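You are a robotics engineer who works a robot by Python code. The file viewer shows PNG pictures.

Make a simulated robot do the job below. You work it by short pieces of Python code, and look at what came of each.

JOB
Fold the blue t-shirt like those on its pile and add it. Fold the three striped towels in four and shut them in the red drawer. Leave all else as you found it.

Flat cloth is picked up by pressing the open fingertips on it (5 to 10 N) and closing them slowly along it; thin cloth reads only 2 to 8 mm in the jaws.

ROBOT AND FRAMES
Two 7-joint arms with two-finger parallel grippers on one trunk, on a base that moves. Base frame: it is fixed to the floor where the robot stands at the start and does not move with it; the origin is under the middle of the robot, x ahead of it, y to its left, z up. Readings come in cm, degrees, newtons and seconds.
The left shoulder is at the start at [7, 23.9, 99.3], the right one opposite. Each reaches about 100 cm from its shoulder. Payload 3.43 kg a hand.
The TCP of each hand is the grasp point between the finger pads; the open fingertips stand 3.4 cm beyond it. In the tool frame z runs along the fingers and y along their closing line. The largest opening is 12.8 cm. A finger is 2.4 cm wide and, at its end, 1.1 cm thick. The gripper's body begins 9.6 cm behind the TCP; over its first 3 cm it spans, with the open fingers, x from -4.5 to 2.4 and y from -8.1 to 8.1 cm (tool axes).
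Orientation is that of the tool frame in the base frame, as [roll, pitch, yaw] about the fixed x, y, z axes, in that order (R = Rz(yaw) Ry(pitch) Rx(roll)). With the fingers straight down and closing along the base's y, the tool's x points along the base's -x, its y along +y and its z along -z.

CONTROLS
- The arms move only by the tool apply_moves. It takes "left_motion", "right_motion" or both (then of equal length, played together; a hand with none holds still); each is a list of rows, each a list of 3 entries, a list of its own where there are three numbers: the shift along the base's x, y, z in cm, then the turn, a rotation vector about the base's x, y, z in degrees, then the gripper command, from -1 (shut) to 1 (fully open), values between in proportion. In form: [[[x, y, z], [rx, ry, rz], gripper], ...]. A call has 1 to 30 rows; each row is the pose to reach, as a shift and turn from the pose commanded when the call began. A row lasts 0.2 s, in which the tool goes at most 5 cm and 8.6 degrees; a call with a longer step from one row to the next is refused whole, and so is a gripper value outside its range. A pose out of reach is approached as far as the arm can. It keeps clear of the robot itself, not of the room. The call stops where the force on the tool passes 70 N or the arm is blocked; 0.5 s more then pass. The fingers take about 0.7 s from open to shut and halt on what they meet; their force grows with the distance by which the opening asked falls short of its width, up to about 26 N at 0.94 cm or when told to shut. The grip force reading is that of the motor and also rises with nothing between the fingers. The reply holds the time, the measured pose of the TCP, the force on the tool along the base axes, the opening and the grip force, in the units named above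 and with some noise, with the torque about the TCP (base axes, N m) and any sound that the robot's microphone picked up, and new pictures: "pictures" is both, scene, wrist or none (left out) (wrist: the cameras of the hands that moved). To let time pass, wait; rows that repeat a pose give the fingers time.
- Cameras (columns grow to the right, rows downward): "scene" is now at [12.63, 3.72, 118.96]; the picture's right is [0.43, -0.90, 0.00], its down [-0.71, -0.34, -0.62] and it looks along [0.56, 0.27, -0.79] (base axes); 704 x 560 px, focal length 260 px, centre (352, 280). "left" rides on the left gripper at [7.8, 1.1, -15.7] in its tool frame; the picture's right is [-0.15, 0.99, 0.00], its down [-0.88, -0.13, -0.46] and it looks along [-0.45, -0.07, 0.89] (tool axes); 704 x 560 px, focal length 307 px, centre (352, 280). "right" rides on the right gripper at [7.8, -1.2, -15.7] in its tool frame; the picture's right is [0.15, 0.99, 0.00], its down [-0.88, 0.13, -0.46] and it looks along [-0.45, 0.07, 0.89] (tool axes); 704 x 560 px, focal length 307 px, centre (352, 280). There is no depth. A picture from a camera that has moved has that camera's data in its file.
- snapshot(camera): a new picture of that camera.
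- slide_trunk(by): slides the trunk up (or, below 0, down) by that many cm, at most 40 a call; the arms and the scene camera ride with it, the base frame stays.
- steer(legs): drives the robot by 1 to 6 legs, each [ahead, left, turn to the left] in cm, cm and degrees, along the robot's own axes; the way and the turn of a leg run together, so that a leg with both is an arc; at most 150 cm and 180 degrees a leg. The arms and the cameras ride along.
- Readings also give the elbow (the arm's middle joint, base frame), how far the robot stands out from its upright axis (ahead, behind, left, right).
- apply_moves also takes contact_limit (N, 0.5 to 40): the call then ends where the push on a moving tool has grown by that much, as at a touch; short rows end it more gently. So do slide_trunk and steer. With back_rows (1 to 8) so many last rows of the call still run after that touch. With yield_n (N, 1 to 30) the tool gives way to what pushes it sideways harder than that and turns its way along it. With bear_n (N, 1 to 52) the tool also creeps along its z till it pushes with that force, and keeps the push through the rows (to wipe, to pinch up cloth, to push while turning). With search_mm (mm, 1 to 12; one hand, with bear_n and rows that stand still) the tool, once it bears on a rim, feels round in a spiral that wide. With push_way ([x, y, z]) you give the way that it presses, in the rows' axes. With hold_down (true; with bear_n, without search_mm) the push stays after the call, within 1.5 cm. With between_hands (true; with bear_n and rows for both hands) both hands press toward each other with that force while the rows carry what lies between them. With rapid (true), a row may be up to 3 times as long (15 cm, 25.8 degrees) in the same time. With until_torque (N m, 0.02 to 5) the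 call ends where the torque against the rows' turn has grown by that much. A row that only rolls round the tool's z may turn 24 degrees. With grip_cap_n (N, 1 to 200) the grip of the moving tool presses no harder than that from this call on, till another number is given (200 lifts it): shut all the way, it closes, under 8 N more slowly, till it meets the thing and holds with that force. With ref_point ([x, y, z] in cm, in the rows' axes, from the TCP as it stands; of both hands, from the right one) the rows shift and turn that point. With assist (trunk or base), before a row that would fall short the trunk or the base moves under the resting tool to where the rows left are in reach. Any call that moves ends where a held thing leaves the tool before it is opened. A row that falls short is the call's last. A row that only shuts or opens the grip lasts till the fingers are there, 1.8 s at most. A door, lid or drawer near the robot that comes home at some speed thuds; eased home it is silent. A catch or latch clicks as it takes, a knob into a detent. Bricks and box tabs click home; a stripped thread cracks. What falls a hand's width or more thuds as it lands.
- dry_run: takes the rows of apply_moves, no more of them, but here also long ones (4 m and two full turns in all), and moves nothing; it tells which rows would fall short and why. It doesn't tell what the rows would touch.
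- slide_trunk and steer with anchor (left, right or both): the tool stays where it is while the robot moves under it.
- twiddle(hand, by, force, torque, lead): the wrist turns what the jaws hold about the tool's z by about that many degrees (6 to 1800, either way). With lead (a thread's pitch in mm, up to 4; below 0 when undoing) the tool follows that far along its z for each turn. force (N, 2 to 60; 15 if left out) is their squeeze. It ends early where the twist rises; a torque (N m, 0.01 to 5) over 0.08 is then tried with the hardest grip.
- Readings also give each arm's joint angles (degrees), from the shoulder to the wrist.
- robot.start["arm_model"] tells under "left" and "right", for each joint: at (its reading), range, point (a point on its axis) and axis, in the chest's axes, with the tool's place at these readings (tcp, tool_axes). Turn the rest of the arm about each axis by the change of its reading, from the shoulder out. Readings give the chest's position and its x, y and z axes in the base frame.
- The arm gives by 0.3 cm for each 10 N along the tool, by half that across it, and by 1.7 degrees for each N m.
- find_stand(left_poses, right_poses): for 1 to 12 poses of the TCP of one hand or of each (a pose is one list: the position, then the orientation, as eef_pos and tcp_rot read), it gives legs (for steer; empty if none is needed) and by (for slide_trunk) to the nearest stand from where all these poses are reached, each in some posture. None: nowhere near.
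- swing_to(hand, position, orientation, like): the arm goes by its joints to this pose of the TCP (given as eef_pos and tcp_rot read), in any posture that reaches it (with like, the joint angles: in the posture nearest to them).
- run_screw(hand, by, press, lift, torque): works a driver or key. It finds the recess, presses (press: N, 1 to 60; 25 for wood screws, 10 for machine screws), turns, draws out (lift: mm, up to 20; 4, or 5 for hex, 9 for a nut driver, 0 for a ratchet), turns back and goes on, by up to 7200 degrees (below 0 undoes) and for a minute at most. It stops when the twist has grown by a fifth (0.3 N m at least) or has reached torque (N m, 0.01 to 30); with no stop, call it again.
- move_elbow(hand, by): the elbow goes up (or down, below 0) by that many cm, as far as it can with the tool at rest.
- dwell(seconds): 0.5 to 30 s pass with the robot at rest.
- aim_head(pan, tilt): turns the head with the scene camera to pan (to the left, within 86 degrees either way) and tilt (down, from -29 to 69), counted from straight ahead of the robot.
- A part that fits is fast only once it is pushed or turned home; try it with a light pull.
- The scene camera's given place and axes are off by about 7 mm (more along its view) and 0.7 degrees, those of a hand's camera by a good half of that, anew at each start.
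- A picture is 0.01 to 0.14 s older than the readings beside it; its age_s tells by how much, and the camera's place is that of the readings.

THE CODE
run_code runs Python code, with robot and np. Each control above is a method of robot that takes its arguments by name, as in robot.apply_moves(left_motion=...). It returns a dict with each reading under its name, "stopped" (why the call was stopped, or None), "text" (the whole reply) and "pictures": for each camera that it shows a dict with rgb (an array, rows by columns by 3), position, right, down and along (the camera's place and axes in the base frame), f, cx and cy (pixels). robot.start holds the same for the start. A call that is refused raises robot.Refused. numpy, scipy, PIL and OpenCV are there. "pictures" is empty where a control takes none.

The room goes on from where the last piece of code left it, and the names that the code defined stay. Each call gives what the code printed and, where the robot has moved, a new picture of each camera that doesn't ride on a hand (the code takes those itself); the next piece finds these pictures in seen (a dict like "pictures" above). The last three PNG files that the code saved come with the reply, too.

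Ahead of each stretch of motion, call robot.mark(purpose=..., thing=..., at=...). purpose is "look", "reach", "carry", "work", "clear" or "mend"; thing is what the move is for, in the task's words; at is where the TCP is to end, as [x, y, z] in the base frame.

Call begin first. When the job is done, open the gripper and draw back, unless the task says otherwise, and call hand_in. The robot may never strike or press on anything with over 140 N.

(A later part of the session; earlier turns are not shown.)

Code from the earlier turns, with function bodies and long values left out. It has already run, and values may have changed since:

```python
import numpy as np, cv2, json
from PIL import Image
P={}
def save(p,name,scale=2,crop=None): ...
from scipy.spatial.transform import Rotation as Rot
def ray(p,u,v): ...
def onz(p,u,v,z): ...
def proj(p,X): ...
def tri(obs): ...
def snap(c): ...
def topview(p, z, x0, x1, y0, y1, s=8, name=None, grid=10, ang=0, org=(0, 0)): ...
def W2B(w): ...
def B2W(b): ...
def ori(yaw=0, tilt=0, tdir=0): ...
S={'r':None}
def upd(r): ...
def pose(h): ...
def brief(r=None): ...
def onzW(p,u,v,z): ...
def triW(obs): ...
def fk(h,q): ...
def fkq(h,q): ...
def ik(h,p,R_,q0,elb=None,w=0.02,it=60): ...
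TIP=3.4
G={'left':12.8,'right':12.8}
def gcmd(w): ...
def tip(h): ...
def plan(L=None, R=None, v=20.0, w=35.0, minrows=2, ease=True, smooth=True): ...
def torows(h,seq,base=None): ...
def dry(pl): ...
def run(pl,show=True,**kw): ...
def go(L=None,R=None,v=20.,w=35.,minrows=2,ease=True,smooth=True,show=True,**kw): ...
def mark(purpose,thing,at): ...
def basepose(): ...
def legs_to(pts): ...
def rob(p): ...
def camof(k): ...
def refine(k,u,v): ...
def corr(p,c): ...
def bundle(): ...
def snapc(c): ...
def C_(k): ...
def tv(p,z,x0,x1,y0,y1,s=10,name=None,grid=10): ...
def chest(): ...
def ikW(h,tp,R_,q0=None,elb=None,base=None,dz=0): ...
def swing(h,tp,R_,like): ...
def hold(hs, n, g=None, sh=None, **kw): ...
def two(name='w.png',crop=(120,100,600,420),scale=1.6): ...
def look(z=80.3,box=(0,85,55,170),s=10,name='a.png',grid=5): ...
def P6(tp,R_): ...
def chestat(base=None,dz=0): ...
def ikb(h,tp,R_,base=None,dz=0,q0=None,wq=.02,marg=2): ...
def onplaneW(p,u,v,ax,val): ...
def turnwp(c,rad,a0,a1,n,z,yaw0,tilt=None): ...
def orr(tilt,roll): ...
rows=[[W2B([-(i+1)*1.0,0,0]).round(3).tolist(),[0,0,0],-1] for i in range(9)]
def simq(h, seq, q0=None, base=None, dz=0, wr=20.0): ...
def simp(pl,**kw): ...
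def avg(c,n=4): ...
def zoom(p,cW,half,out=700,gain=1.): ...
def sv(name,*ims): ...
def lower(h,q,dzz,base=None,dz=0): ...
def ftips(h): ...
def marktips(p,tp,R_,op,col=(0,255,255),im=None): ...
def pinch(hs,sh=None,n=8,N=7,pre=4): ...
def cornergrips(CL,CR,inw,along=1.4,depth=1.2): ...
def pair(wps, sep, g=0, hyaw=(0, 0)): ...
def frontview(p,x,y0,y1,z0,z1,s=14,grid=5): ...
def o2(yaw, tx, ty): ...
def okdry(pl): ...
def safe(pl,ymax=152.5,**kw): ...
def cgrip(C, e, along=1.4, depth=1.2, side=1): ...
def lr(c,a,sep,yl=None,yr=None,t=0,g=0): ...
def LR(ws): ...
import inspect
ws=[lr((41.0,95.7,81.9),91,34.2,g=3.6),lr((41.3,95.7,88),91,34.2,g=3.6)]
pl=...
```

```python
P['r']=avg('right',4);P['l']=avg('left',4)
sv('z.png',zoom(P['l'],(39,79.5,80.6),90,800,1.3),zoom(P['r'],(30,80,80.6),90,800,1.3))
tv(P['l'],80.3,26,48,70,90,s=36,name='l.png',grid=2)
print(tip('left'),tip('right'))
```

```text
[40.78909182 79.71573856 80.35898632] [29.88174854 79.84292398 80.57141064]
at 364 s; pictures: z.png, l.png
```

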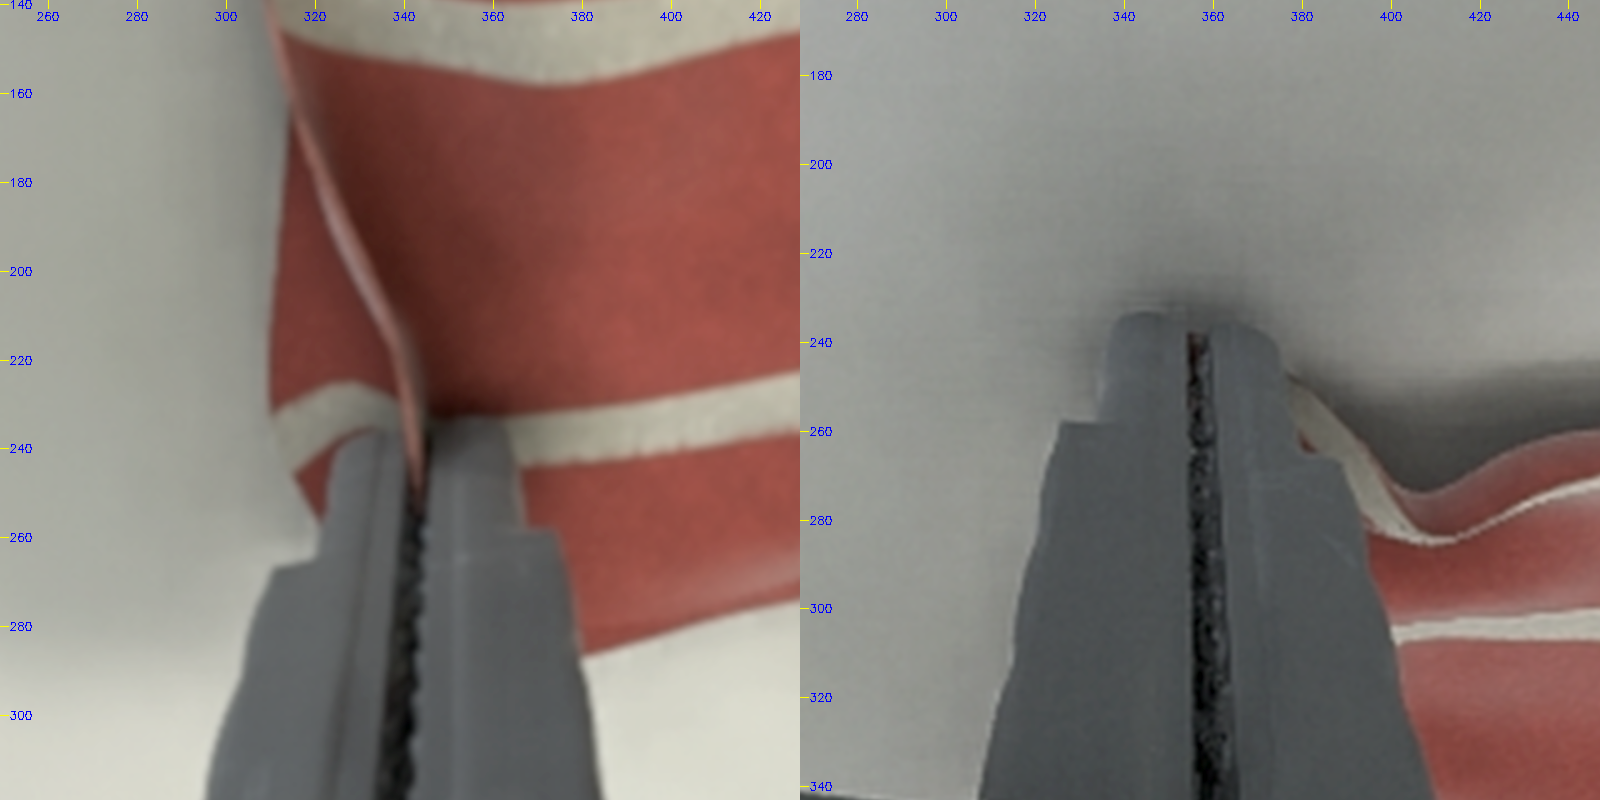

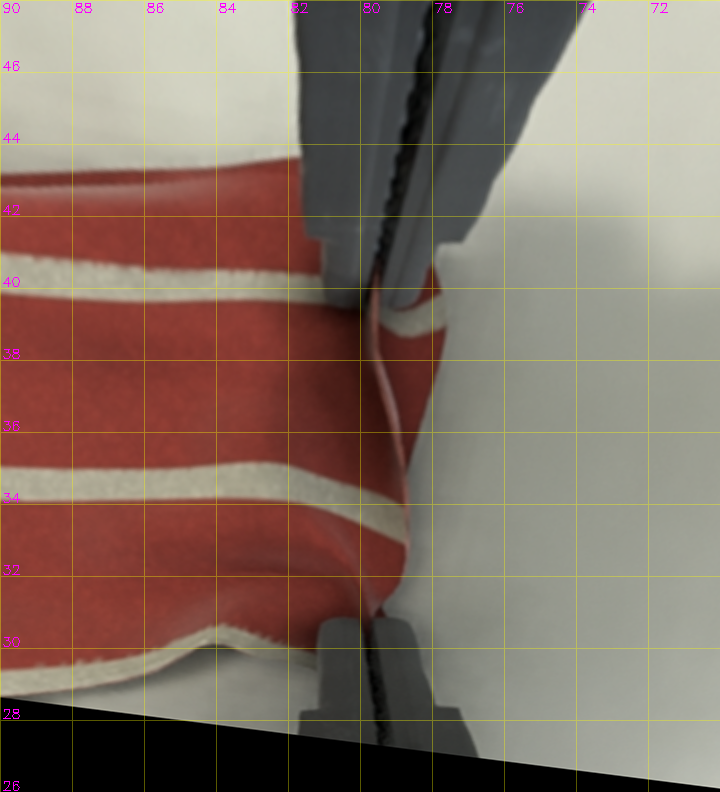

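```python
mark('carry','red striped towel',(40.8,80.5,84.5))
pl=plan(L=[((40.9,80.5,84.5),None,0)],R=[((29.6,80.6,84.6),None,0)],v=8)
safe(pl)
P['r']=avg('right',4);P['l']=avg('left',4)
sv('z.png',zoom(P['l'],(39,80.5,84),130,800,1.3),zoom(P['r'],(31,80.6,84),130,800,1.3))
```

```text
t 365.6 stopped: None
  left pos [41.2 80.4 87.6] z [-0.07  0.09 -0.99] y [0.   1.   0.09] F [-0.4 -0.2 -0.1] open 0.21 gf 7.0 elb [ 24. 105. 120.] q [76, 1, -98, 61, 83, -82, 61]
  right pos [28.6 80.4 87.5] z [ 0.27  0.08 -0.96] y [0.01 1.   0.09] F [ 0.9 -1.5 -1.1] open 0.21 gf 25.4 elb [ 15.  45. 108.] q [54, 24, -79, 113, 43, -91, 84]
  base [-24.2  83.9] 0.1 out [73.0, 30.0, 30.0, 45.0] chest z 130.59
  >> left joints allow a turn about the tool's z of: [230.0, -110.0]
  >> right joints allow a turn about the tool's z of: [140.0, -300.0]
at 366 s; pictures: scene, z.png
```

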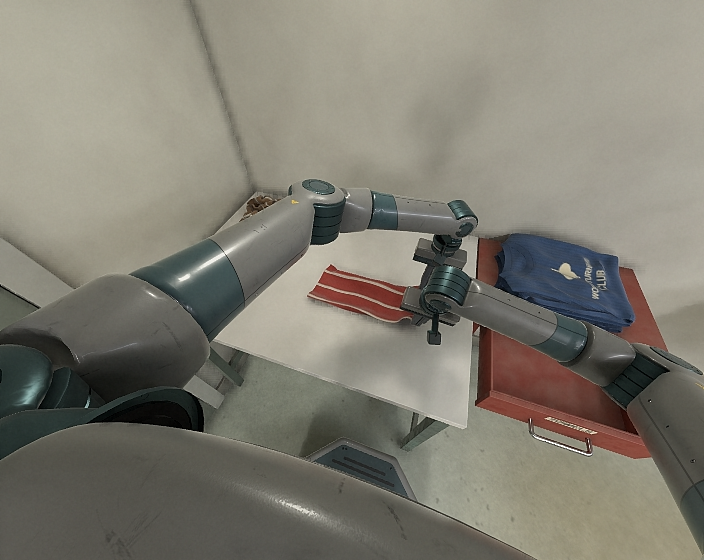

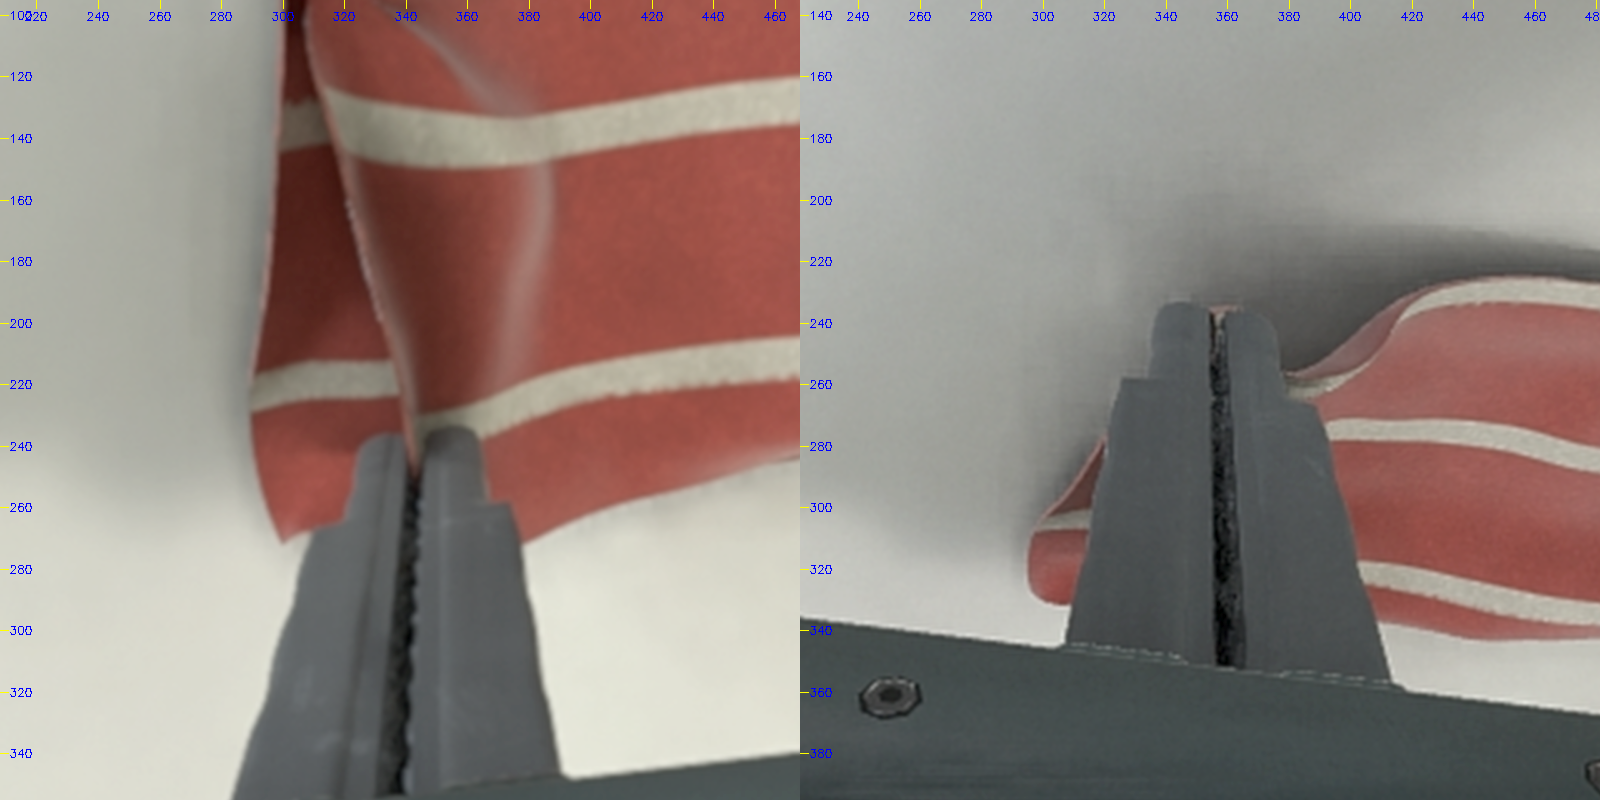

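```python
tv(P['l'],80.3,26,48,70,90,s=36,name='l.png',grid=2)
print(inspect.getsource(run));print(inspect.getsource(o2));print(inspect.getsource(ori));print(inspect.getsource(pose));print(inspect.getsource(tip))
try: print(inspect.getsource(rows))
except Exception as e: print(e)
```

```text
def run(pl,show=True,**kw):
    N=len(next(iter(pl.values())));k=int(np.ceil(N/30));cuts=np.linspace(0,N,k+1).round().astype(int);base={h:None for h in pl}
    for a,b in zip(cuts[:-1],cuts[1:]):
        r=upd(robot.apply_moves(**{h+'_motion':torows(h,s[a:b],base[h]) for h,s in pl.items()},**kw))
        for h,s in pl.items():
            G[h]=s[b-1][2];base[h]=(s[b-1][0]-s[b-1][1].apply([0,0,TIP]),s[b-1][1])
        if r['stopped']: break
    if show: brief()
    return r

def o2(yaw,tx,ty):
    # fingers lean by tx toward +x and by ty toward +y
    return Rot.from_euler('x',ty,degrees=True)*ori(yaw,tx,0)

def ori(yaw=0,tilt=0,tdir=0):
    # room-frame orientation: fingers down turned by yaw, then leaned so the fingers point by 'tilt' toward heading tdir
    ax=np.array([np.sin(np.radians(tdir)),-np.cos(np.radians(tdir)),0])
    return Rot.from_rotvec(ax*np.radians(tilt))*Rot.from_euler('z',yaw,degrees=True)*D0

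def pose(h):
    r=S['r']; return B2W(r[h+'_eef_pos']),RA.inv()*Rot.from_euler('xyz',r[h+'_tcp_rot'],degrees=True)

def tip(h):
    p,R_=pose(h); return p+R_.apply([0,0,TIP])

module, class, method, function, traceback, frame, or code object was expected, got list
at 366 s; pictures: l.png
```

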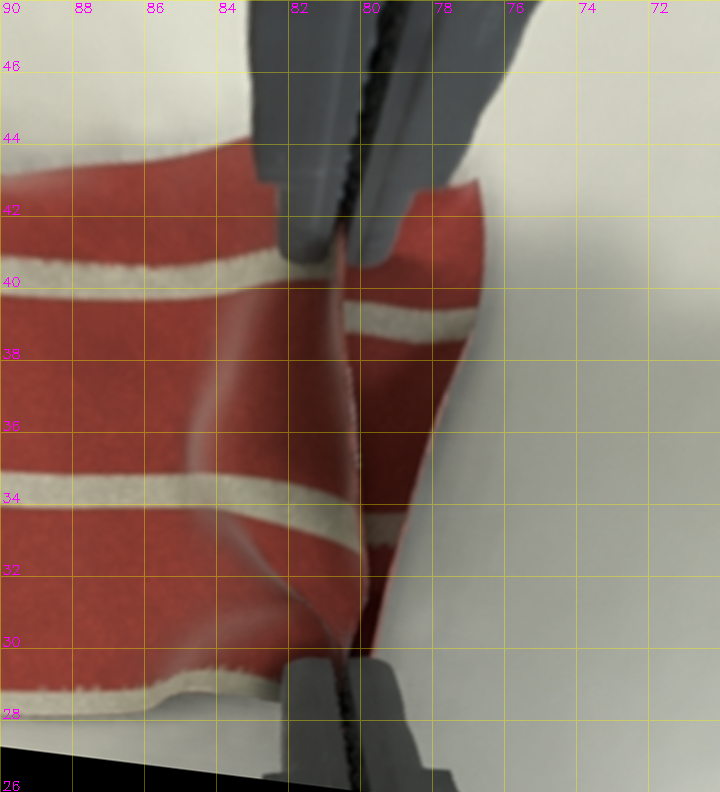

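```python
def scoop(hs,n_in,sh,N=8,n=8,th=0.17,tmax=16):
    # two-layer edge pinch: the hand rolls while closing so that the outer finger stays on the table
    for k in range(3):
        hold(hs,4 if k==0 else 2,bear_n=N)
        if all(S['r'][h+'_force'][2]>N*.55 for h in hs): break
    print('touch',{h:tip(h).round(2).tolist() for h in hs},{h:S['r'][h+'_force'] for h in hs})
    n_in=np.array(n_in,float);ax=np.array([n_in[1],-n_in[0],0]);m={}
    for h in hs:
        g0=G[h];R0=pose(h)[1];t0=np.degrees(np.arcsin(R0.apply([0,0,1])@n_in));rows_=[]
        for i in range(n+2):
            f=min(1,(i+1)/n);f2=min(1,(i+1.7)/n);hh=max(g0*(1-f2)/2,1e-3)
            t=min(tmax,np.degrees(np.arcsin(min(1,th/hh))));dt=max(0,t-t0)
            dR=Rot.from_rotvec(ax*np.radians(dt))
            d=n_in*sh*f2+R0.apply([0,0,TIP])-(dR*R0).apply([0,0,TIP])
            rows_.append([W2B(d).round(3).tolist(),W2B(ax*dt).round(3).tolist(),gcmd(g0*(1-f))])
        m[h+'_motion']=rows_;G[h]=0
    return upd(robot.apply_moves(**m,bear_n=N))
mark('mend','red striped towel end',(40.9,77.9,80.4))
pl=plan(L=[((40.9,79.9,81.7),o2(0,0,4.5),0),((40.9,77.9,81.6),None,4.2),((40.9,77.9,81.0),None,4.2)],
        R=[((29.5,79.9,82.4),o2(0,20,5),0),(None,None,None),(None,None,None)],v=6,w=15,smooth=False)
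safe(pl)
P['l']=avg('left',3)
sv('z.png',zoom(P['l'],(39,78.5,81),130,800,1.3))
```

```text
t 367.3 stopped: None
  left pos [40.9 77.7 84.4] z [-0.    0.08 -1.  ] y [-0.    1.    0.08] F [ 0.2 -0.4 -0.5] open 4.23 gf 0.1 elb [ 23. 103. 119.] q [74, -2, -101, 59, 80, -77, 64]
  right pos [28.4 79.6 85.6] z [ 0.34  0.09 -0.94] y [-0.    1.    0.09] F [ 0.5 -1.6 -1. ] open 0.21 gf 25.7 elb [ 14.  44. 106.] q [52, 25, -81, 115, 36, -89, 85]
  base [-24.2  83.9] 0.1 out [71.0, 30.0, 30.0, 46.0] chest z 130.54
  >> left joints allow a turn about the tool's z of: [230.0, -110.0]
  >> right joints allow a turn about the tool's z of: [150.0, -310.0]
at 367 s; pictures: scene, z.png
```

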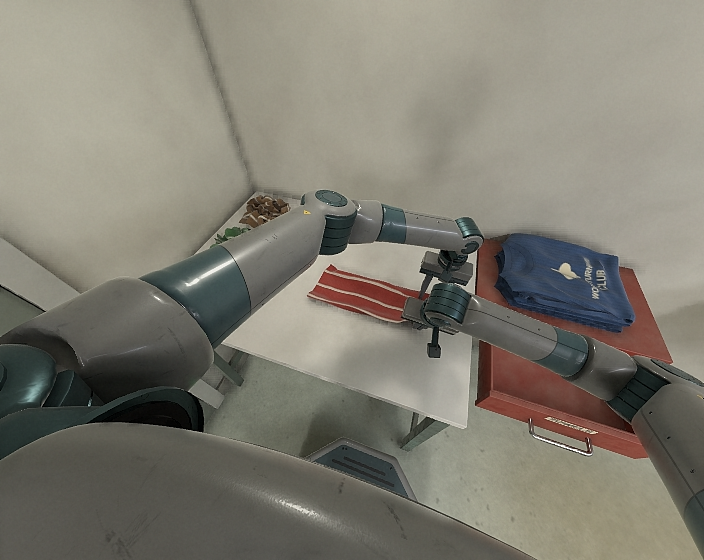

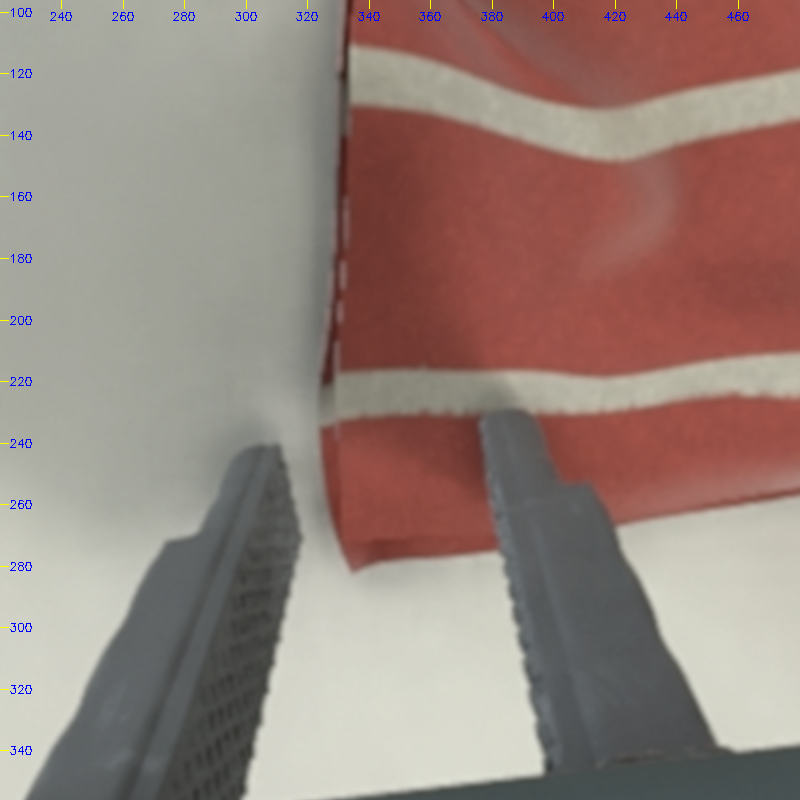

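```python
r=scoop(['left'],(0,1,0),1.7)
brief()
P['l']=avg('left',3);z1=zoom(P['l'],(39,79.5,81),130,800,1.3)
t=tip('left');print(t)
mark('carry','red striped towel',(40.9,80.5,85))
pl=plan(L=[((40.9,80.5,85),o2(0,0,8),0)],R=[((29.5,80.7,85.2),None,0)],v=8)
safe(pl)
P['l']=avg('left',3)
sv('z.png',z1,zoom(P['l'],(39,80.5,85),130,800,1.3))
```

```text
touch {'left': [40.82, 77.96, 80.25]} {'left': [-1.4, 0.3, 11.0]}
t 371.5 stopped: None
  left pos [40.9 78.7 83.8] z [-0.    0.3  -0.95] y [0.   0.95 0.3 ] F [0.9 0.6 9.9] open 0.3 gf 22.6 elb [ 22.  98. 118.] q [74, -9, -106, 48, 78, -85, 62]
  right pos [28.4 79.6 85.6] z [ 0.34  0.09 -0.94] y [-0.    1.    0.09] F [ 1.  -1.7 -1. ] open 0.21 gf 26.4 elb [ 14.  44. 106.] q [52, 25, -81, 114, 36, -89, 84]
  base [-24.2  83.9] 0.1 out [71.0, 30.0, 31.0, 46.0] chest z 130.54
  >> left joints allow a turn about the tool's z of: [230.0, -110.0]
[40.94030554 79.69514548 80.56381823]
t 373.0 stopped: None
  left pos [40.8 80.  88.1] z [ 0.    0.13 -0.99] y [0.   0.99 0.13] F [ 0.   0.  -0.4] open 0.3 gf 22.2 elb [ 24. 105. 121.] q [77, 1, -100, 65, 79, -82, 66]
  right pos [28.3 80.4 88.3] z [ 0.34  0.09 -0.94] y [-0.    1.    0.09] F [ 0.6 -1.8 -1. ] open 0.21 gf 26.2 elb [ 15.  45. 108.] q [54, 24, -81, 116, 39, -92, 86]
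  base [-24.2  83.9] 0.1 out [71.0, 30.0, 30.0, 46.0] chest z 130.67
  >> left joints allow a turn about the tool's z of: [230.0, -110.0]
  >> right joints allow a turn about the tool's z of: [140.0, -310.0]
at 373 s; pictures: scene, z.png
```

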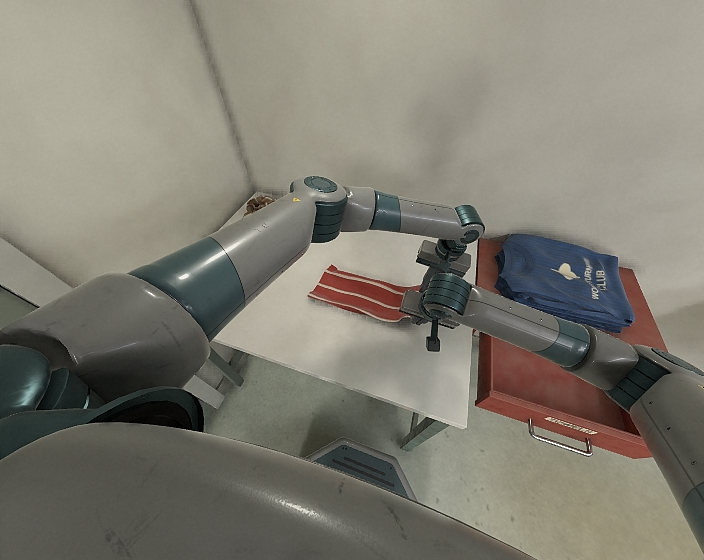

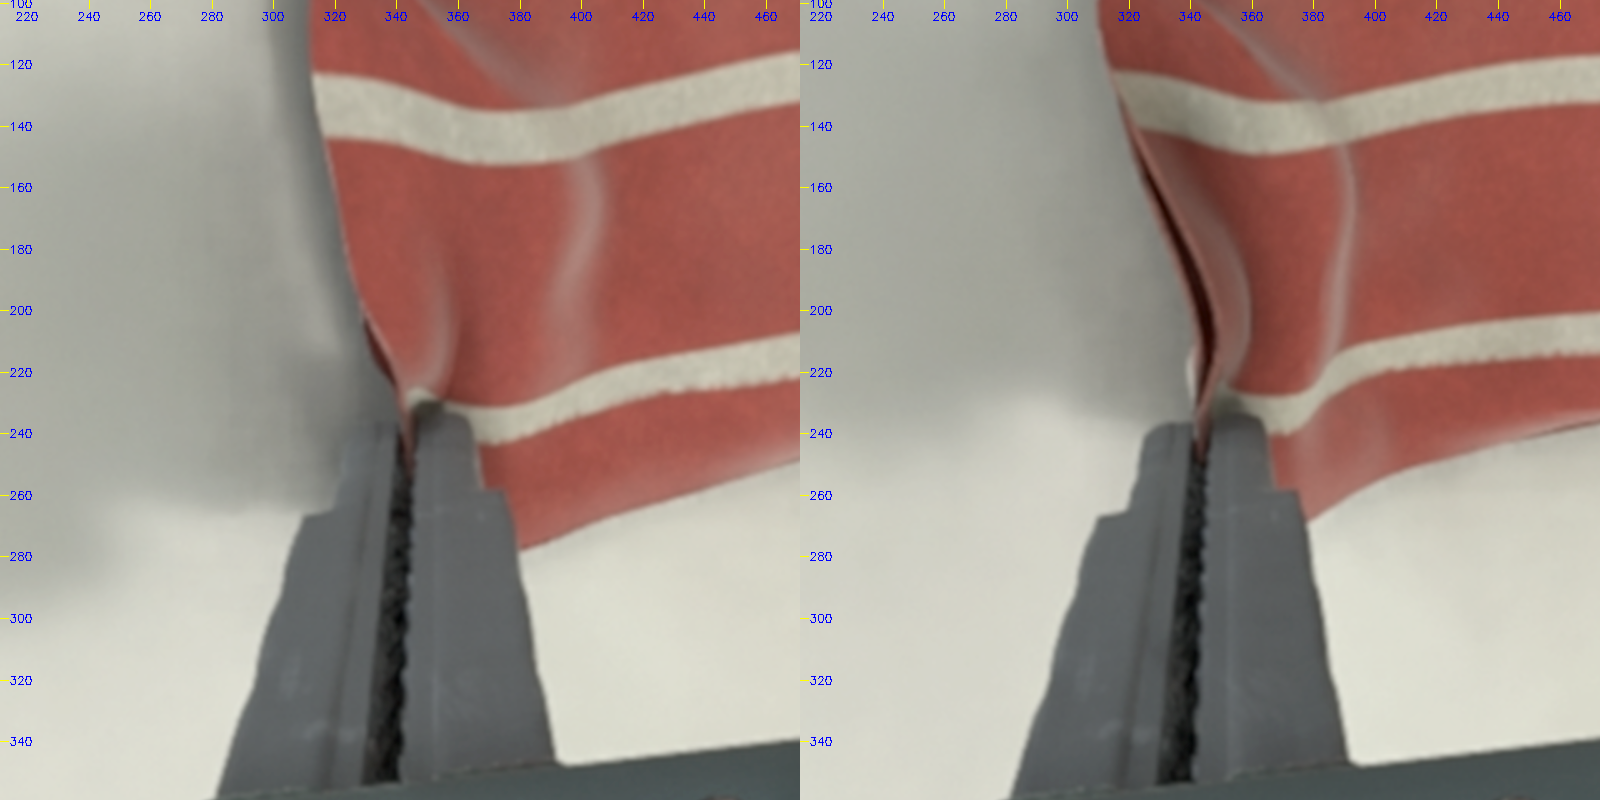

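```python
RL=o2(0,0,3);RR=o2(0,19,3)
pl=plan(L=[((39.8,88,99),RL,0),((37.8,99.5,118.5),RL,0)],R=[((28.4,88,99),RR,0),((26.4,99.5,118.5),RR,0)],v=20)
simp(pl);print(okdry(pl))
bp=basepose();print(bp)
```

```text
SIM left end q [ 102.   30.  -86.   93.  100. -102.   63.] elb [ 20. 126. 139.] elb ymax 126.0 zmin 121.0 err 0.0 margin [ 68.  25.  48.  51.  64.  13. 103.]
SIM right end q [  89.   -7.  -68.  102.   73. -114.  101.] elb [ 25.  68. 131.] elb ymax 68.0 zmin 108.0 err 0.0 margin [81. 16. 67. 26. 91.  0. 71.]
True
(array([-24.16069717,  83.87300884]), 0.14999999999999858)
at 373 s; pictures: scene
```

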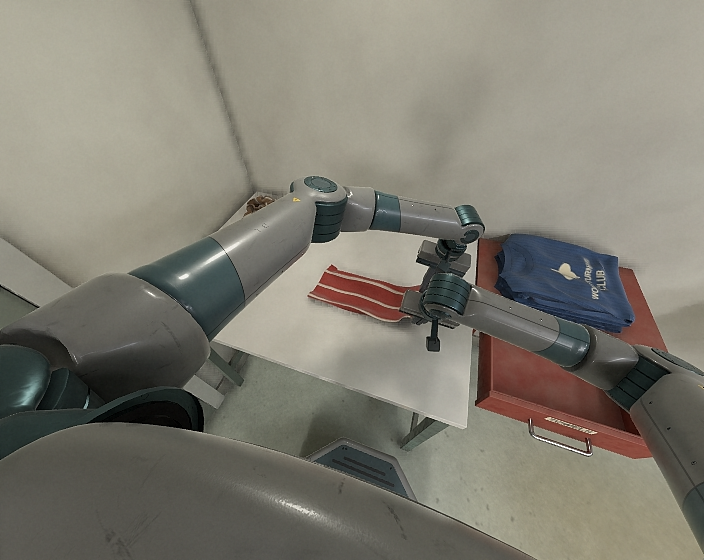

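```python
def seqof(wps,R_,step=3):
    out=[]
    for a,b in zip(wps[:-1],wps[1:]):
        a=np.array(a,float);b=np.array(b,float);n=int(np.ceil(np.linalg.norm(b-a)/step))
        out+=[(a+(b-a)*(i+1)/n,R_,0) for i in range(n)]
    return out
qL=simq('left',pl['left'])[-1][0];qR=simq('right',pl['right'])[-1][0]
for by in (36,39,42):
  for dz in (0,-6):
    path=[(by+15.6,118.5+dz),(53,103),(47,96),(31.5,82.5),(38,81),(45,76),(50.5,68.5)]
    print(by,dz)
    simp({'left':seqof([(37.8,y,z) for y,z in path],RL)},base=(-24.2,by,0),q0=qL,dz=dz)
    simp({'right':seqof([(26.4,y,z) for y,z in path],RR)},base=(-24.2,by,0),q0=qR,dz=dz)
```

```text
36 0
SIM left end q [  64.   21. -103.   71.   71.  -65.   58.] elb [ 19.  72. 112.] elb ymax 80.0 zmin 112.0 err 0.0 margin [ 70.  27.  44.  46.  66.  15. 101.]
SIM right end q [  51.   -3. -100.   80.   32.  -75.   95.] elb [ 15.  17. 103.] elb ymax 20.0 zmin 103.0 err 0.0 margin [83. 16. 47. 26. 93.  2. 70.]
36 -6
SIM left end q [  69.   24. -102.   79.   72.  -69.   61.] elb [ 20.  74. 110.] elb ymax 80.0 zmin 110.0 err 0.0 margin [69. 29. 45. 47. 66. 14. 99.]
SIM right end q [ 54.  -1. -97.  88.  35. -83.  96.] elb [17. 16. 99.] elb ymax 20.0 zmin 99.0 err 0.0 margin [83. 16. 50. 21. 93.  2. 70.]
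39 0
SIM left end q [  64.   18. -103.   69.   71.  -65.   60.] elb [ 20.  73. 112.] elb ymax 82.0 zmin 112.0 err 0.0 margin [ 70.  23.  44.  48.  66.  15. 100.]
SIM right end q [ 50.   2. -99.  84.  31. -76.  95.] elb [ 15.  17. 103.] elb ymax 22.0 zmin 103.0 err 0.0 margin [83. 17. 48. 24. 93.  2. 70.]
39 -6
SIM left end q [  69.   21. -103.   78.   73.  -70.   63.] elb [ 21.  75. 110.] elb ymax 81.0 zmin 110.0 err 0.0 margin [69. 25. 44. 48. 66. 14. 99.]
SIM right end q [ 54.   3. -96.  92.  34. -83.  95.] elb [17. 16. 99.] elb ymax 22.0 zmin 99.0 err 0.0 margin [83. 17. 51. 19. 93.  2. 70.]
42 0
SIM left end q [  64.   14. -104.   67.   71.  -65.   61.] elb [ 20.  73. 112.] elb ymax 84.0 zmin 112.0 err 0.0 margin [70. 19. 43. 49. 66. 15. 99.]
SIM right end q [ 50.   6. -98.  88.  30. -77.  94.] elb [ 15.  17. 102.] elb ymax 25.0 zmin 102.0 err 0.0 margin [83. 17. 49. 22. 93.  2. 70.]
42 -6
SIM left end q [  69.   17. -103.   76.   73.  -70.   65.] elb [ 22.  75. 109.] elb ymax 84.0 zmin 109.0 err 0.0 margin [69. 21. 44. 50. 66. 15. 98.]
SIM right end q [ 53.   7. -95.  96.  33. -84.  94.] elb [16. 16. 98.] elb ymax 24.0 zmin 98.0 err 0.0 margin [83. 18. 52. 17. 93.  2. 70.]
at 373 s; pictures: none, as the robot has not moved
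```

```python
mark('carry','red striped towel',(37.8,52.5,118))
pl=plan(L=[((39.8,87,99),RL,0),((37.8,94.4,118.0),RL,0)],R=[((28.4,87,99),RR,0),((26.4,94.4,118.0),RR,0)],v=20)
safe(pl)
P['s']=avg('scene',3)
Image.fromarray(zoom(P['s'],(32,94,100),120,800)).save('z.png')
two('w.png',crop=(0,0,704,560),scale=1.1)
```

```text
t 376.7 stopped: None
  left pos [ 37.8  94.2 121.4] z [-0.    0.05 -1.  ] y [-0.    1.    0.05] F [ 0.1  0.1 -0.2] open 0.3 gf 22.4 elb [ 22. 122. 140.] q [103, 24, -86, 91, 100, -101, 68]
  right pos [ 25.3  94.2 121.3] z [ 0.33  0.05 -0.94] y [-0.    1.    0.05] F [ 0.9 -1.8 -1. ] open 0.21 gf 26.1 elb [ 24.  60. 140.] q [102, 4, -81, 110, 85, -98, 106]
  base [-24.2  83.9] 0.1 out [68.0, 30.0, 46.0, 31.0] chest z 130.64
  >> left joints allow a turn about the tool's z of: [240.0, -110.0]
  >> right joints allow a turn about the tool's z of: [70.0, -270.0]
at 378 s; pictures: scene, z.png, w.png
```

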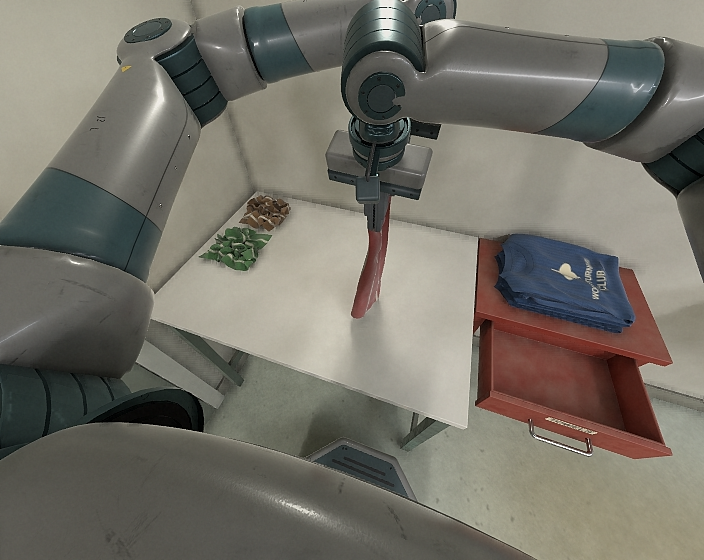

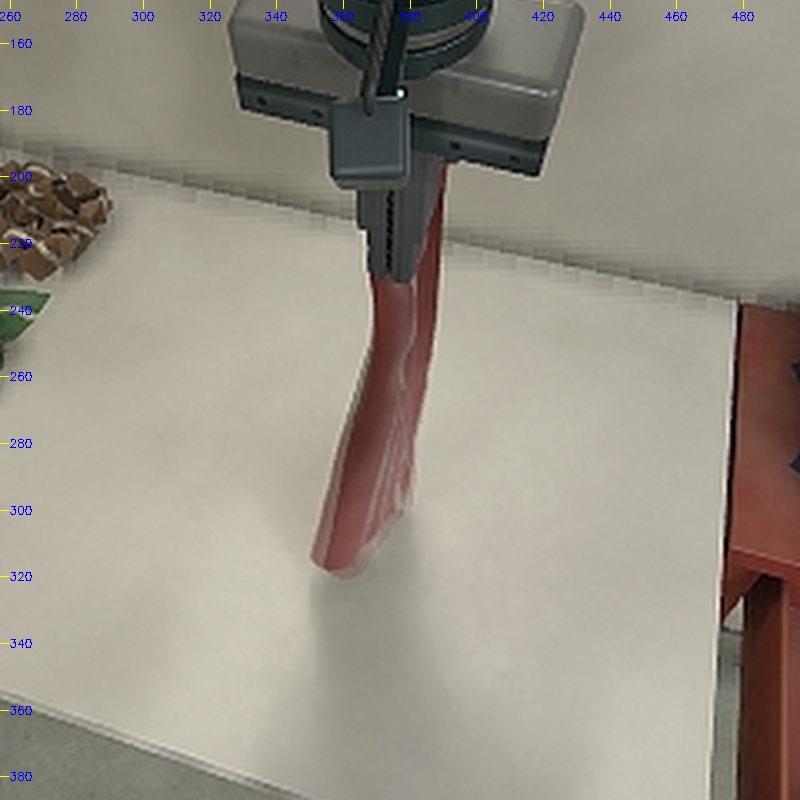

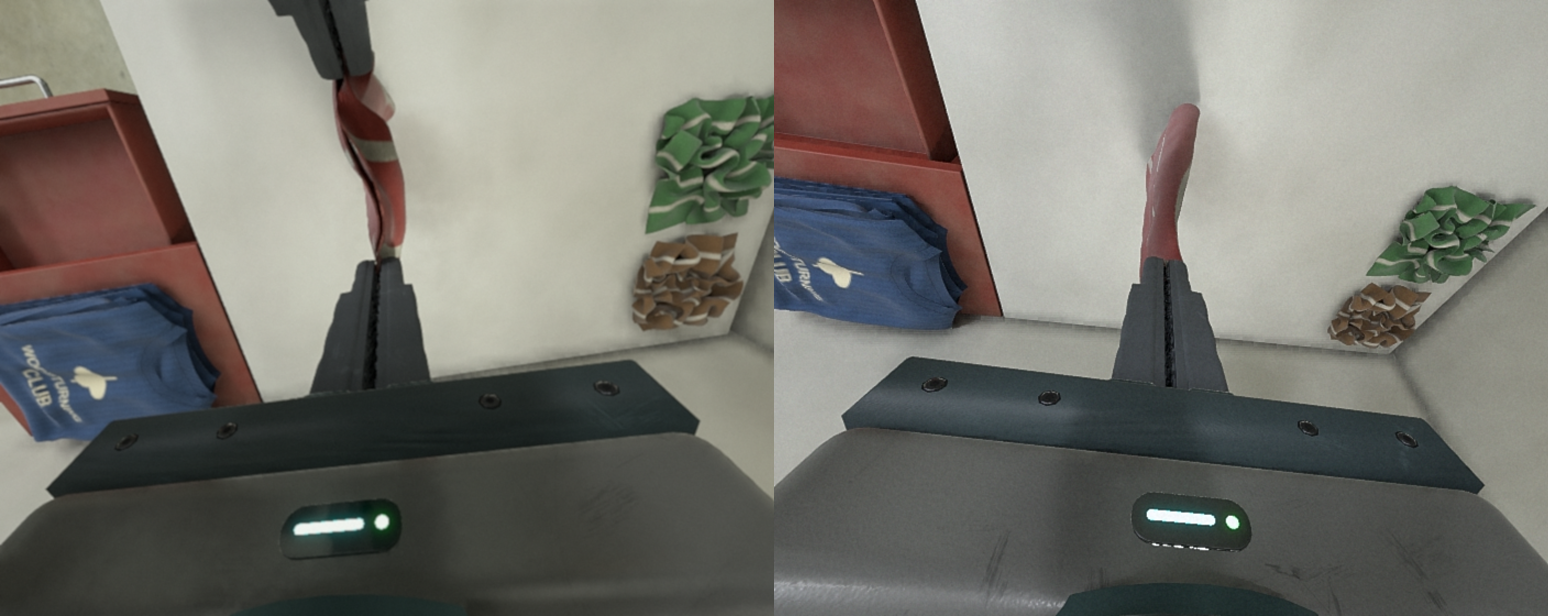

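```python
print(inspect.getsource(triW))
print(triW(P['s'],(355,317),P['r'],(379,97)) if True else '')
```

```text
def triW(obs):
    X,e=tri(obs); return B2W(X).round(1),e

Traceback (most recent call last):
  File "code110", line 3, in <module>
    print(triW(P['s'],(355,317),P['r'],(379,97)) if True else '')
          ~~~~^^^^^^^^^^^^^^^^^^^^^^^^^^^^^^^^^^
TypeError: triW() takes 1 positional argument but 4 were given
at 378 s; pictures: none, as the robot has not moved
```

```python
print(triW([(P['s'],(355,317)),(P['r'],(379,97))]))
legs=legs_to([(-24.2,42,0)]);print(legs)
r=upd(robot.steer(legs=legs));brief()
P['s']=avg('scene',3)
tv(P['s'],66.5,10,55,10,66,s=16,name='a.png',grid=5)
two('w.png',crop=(0,0,704,560),scale=1.1)
print(tip('left'),tip('right'))
```

```text
Traceback (most recent call last):
  File "code111", line 2, in <module>
    print(triW([(P['s'],(355,317)),(P['r'],(379,97))]))
          ~~~~^^^^^^^^^^^^^^^^^^^^^^^^^^^^^^^^^^^^^^^^
  File "code6", line 27, in triW
    X,e=tri(obs); return B2W(X).round(1),e
        ~~~^^^^^
  File "code2", line 13, in tri
    for p,u,v in obs:
        ^^^^^
ValueError: not enough values to unpack (expected 3, got 2)
at 378 s; pictures: none, as the robot has not moved
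```

```python
print(triW([(P['s'],355,317),(P['r'],379,97)]))
legs=legs_to([(-24.2,42,0)]);print(legs)
r=upd(robot.steer(legs=legs));brief()
P['s']=avg('scene',3)
tv(P['s'],66.5,10,55,10,66,s=16,name='a.png',grid=5)
two('w.png',crop=(0,0,704,560),scale=1.1)
print(tip('left'),tip('right'))
```

```text
(array([26.7, 98.2, 81.5]), [0.02, 0.02])
[[-0.09, -41.87, -0.15]]
t 381.2 stopped: None
  left pos [ 37.7  52.3 121.4] z [-0.    0.05 -1.  ] y [-0.    1.    0.05] F [-0.4 -0.6 -0.2] open 0.3 gf 22.3 elb [ 21.  80. 140.] q [103, 24, -86, 91, 100, -101, 68]
  right pos [ 25.1  52.3 121.2] z [ 0.33  0.04 -0.94] y [-0.    1.    0.05] F [ 0.4 -1.1 -0.9] open 0.21 gf 26.0 elb [ 24.  18. 140.] q [102, 4, -81, 110, 85, -98, 106]
  base [-25.2  41.8] -0.1 out [68.0, 30.0, 46.0, 31.0] chest z 130.64
[ 37.6611094   52.48791882 117.99377443] [ 26.25525954  52.48203859 118.02100937]
at 383 s; pictures: scene, a.png, w.png
```

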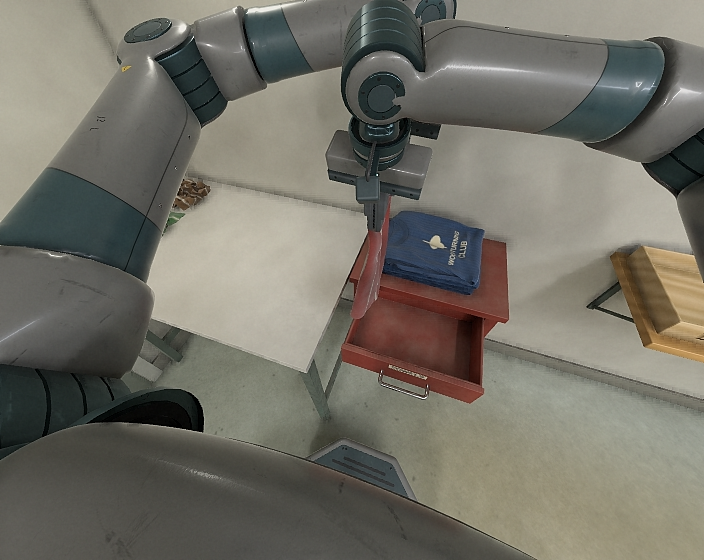

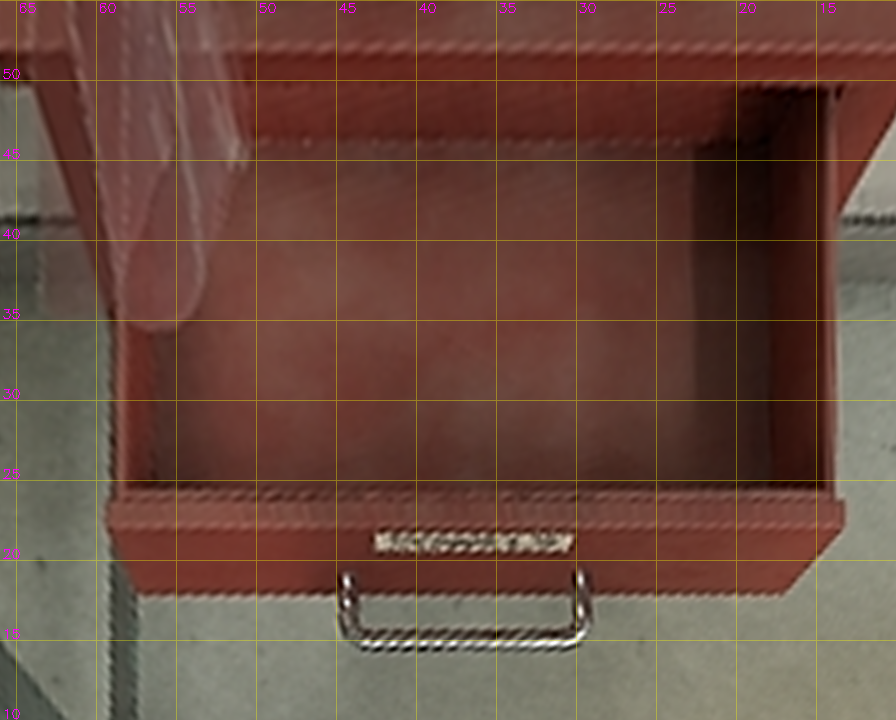

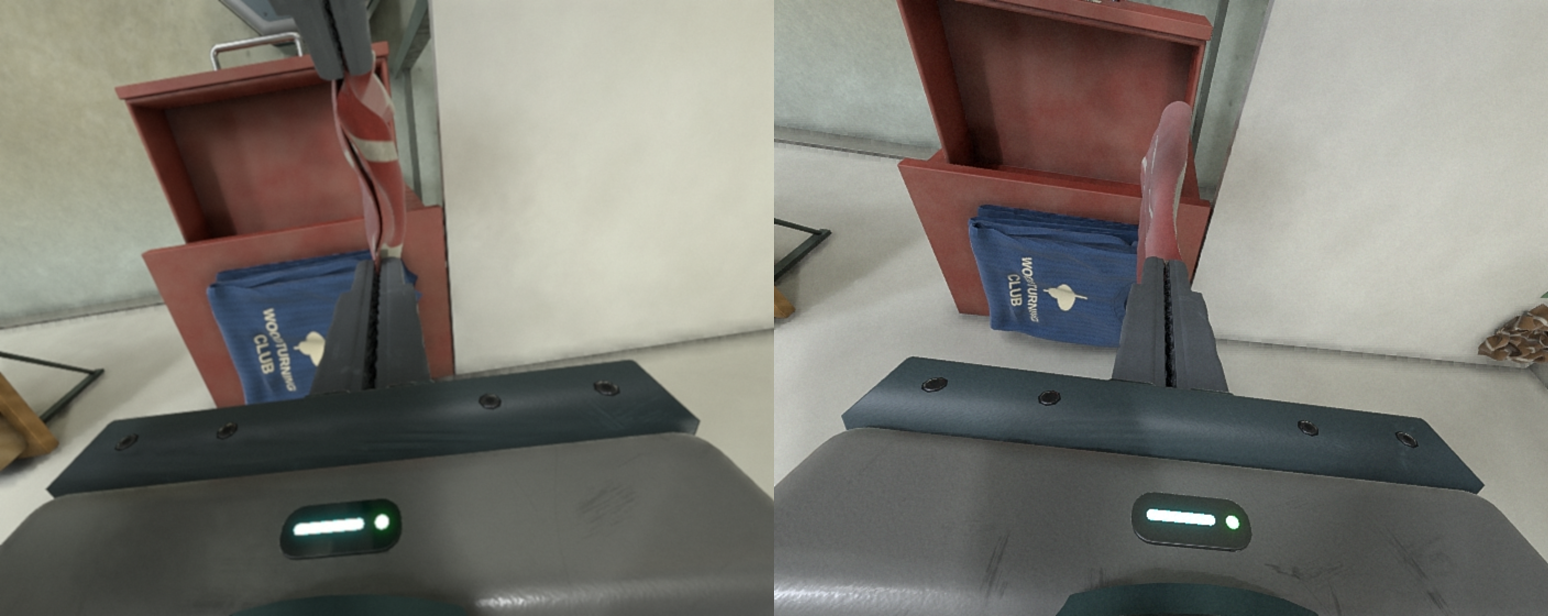

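```python
P['r']=avg('right',4);P['s']=avg('scene',5)
sv('z.png',zoom(P['s'],(32,53,85),35,750,1.3),zoom(P['r'],(32,53,85),70,750,1.3))
```

```text
at 385 s; pictures: z.png
```

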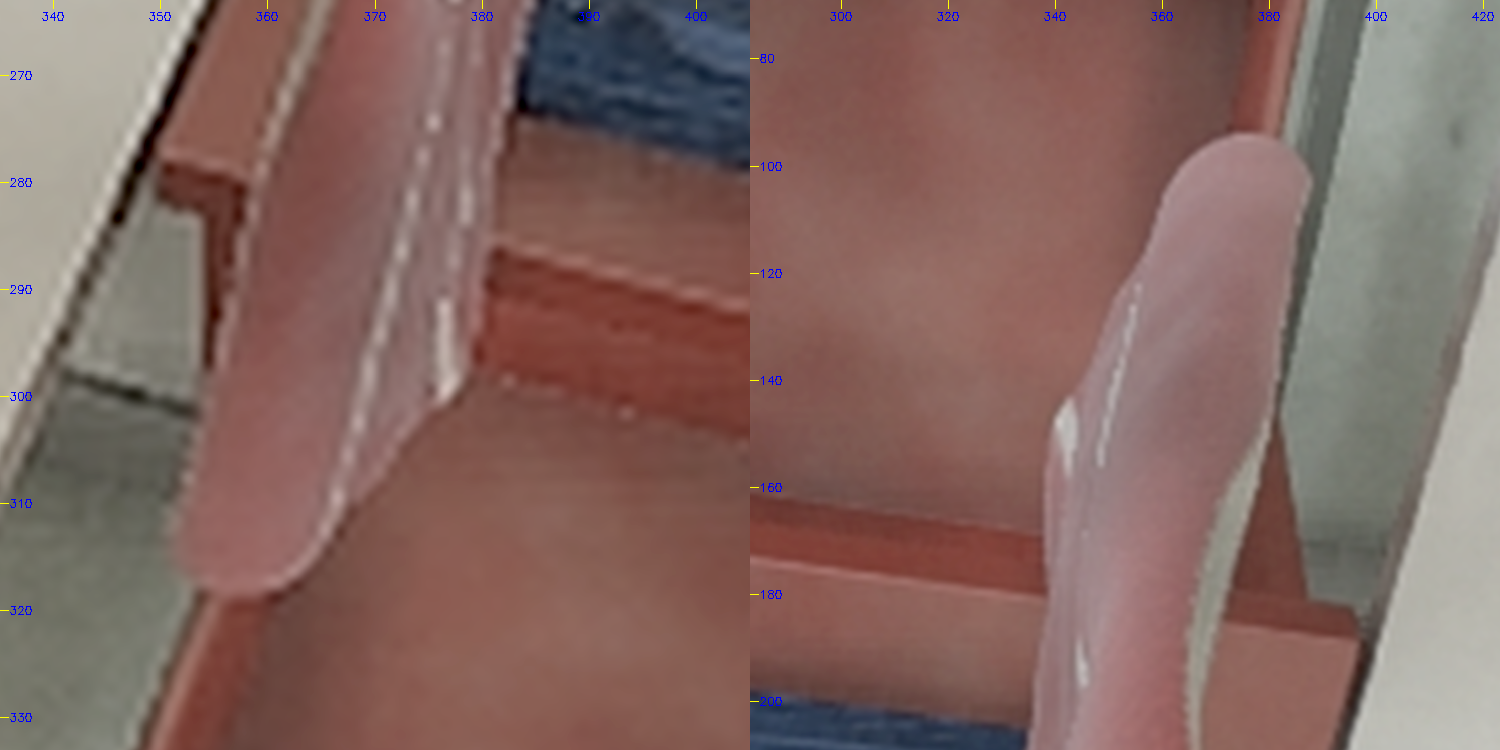

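```python
for a,b in [((376.5,300.5),(343,143.5)),((366,311),(355.5,121.5)),((356,318.5),(376,93.5)),((351,313),(387.5,103))]:
    print(triW([(P['s'],*a),(P['r'],*b)]))
```

```text
(array([34.1, 51.5, 82. ]), [0.01, 0.01])
(array([31.2, 53.5, 79. ]), [0.36, 0.36])
(array([26.1, 55.5, 81.6]), [0.06, 0.06])
(array([26.8, 57.4, 82.7]), [0.04, 0.04])
at 385 s; pictures: none, as the robot has not moved
```

```python
def sp(c,a=0,sep=11.4,g=0,ty=0,txl=0,txr=19):
    # strip end held by the left (far) and right (near) hand
    d=np.array([np.cos(np.radians(a)),np.sin(np.radians(a)),0])*sep/2;c=np.array(c,float);Z=Rot.from_euler('z',a,degrees=True)
    return (c+d,Z*o2(0,txl,ty),g),(c-d,Z*o2(0,txr,ty),g)
mark('work','red striped towel',(38,30.5,83))
ws=[sp((32.2,51.5,112),12,ty=2),sp((32.2,51.7,104),15),sp((32.2,50.3,100.8),12),sp((32.2,45,96.3),4),sp((32.2,38,90.2),0),sp((32.2,30.5,83),0)]
pl=plan(**LR(ws),v=13,w=25)
simp(pl);print(len(pl['left']))
safe(pl)
P['s']=avg('scene',3)
tv(P['s'],66.8,10,55,10,66,s=16,name='a.png',grid=5)
two('w.png',crop=(0,0,704,560),scale=1.1)
```

```text
SIM left end q [ 75.  -4. -99.  63.  80. -76.  69.] elb [ 23.  60. 119.] elb ymax 83.0 zmin 119.0 err 0.0 margin [68. 19. 48. 49. 64. 15. 90.]
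SIM right end q [  73.   31. -108.  122.   43.  -79.  101.] elb [ 18.  -2. 118.] elb ymax 18.0 zmin 118.0 err 0.0 margin [69. 27. 39. 21. 80. 17. 67.]
20
t 390.2 stopped: None
  left pos [37.9 30.3 86.5] z [ 0.    0.01 -1.  ] y [-0.    1.    0.01] F [-0.2  0.1  0.1] open 0.3 gf 21.9 elb [ 23.  60. 119.] q [74, -4, -99, 64, 79, -76, 70]
  right pos [25.4 30.3 86.2] z [ 0.33  0.   -0.94] y [-0.  1.  0.] F [ 0.4 -1.4 -1.1] open 0.21 gf 26.3 elb [ 18.  -2. 118.] q [72, 32, -108, 123, 42, -79, 101]
  base [-25.2  41.7] -0.1 out [68.0, 30.0, 30.0, 52.0] chest z 130.7
  >> left joints allow a turn about the tool's z of: [240.0, -100.0]
  >> right joints allow a turn about the tool's z of: [160.0, -300.0]
at 391 s; pictures: scene, a.png, w.png
```

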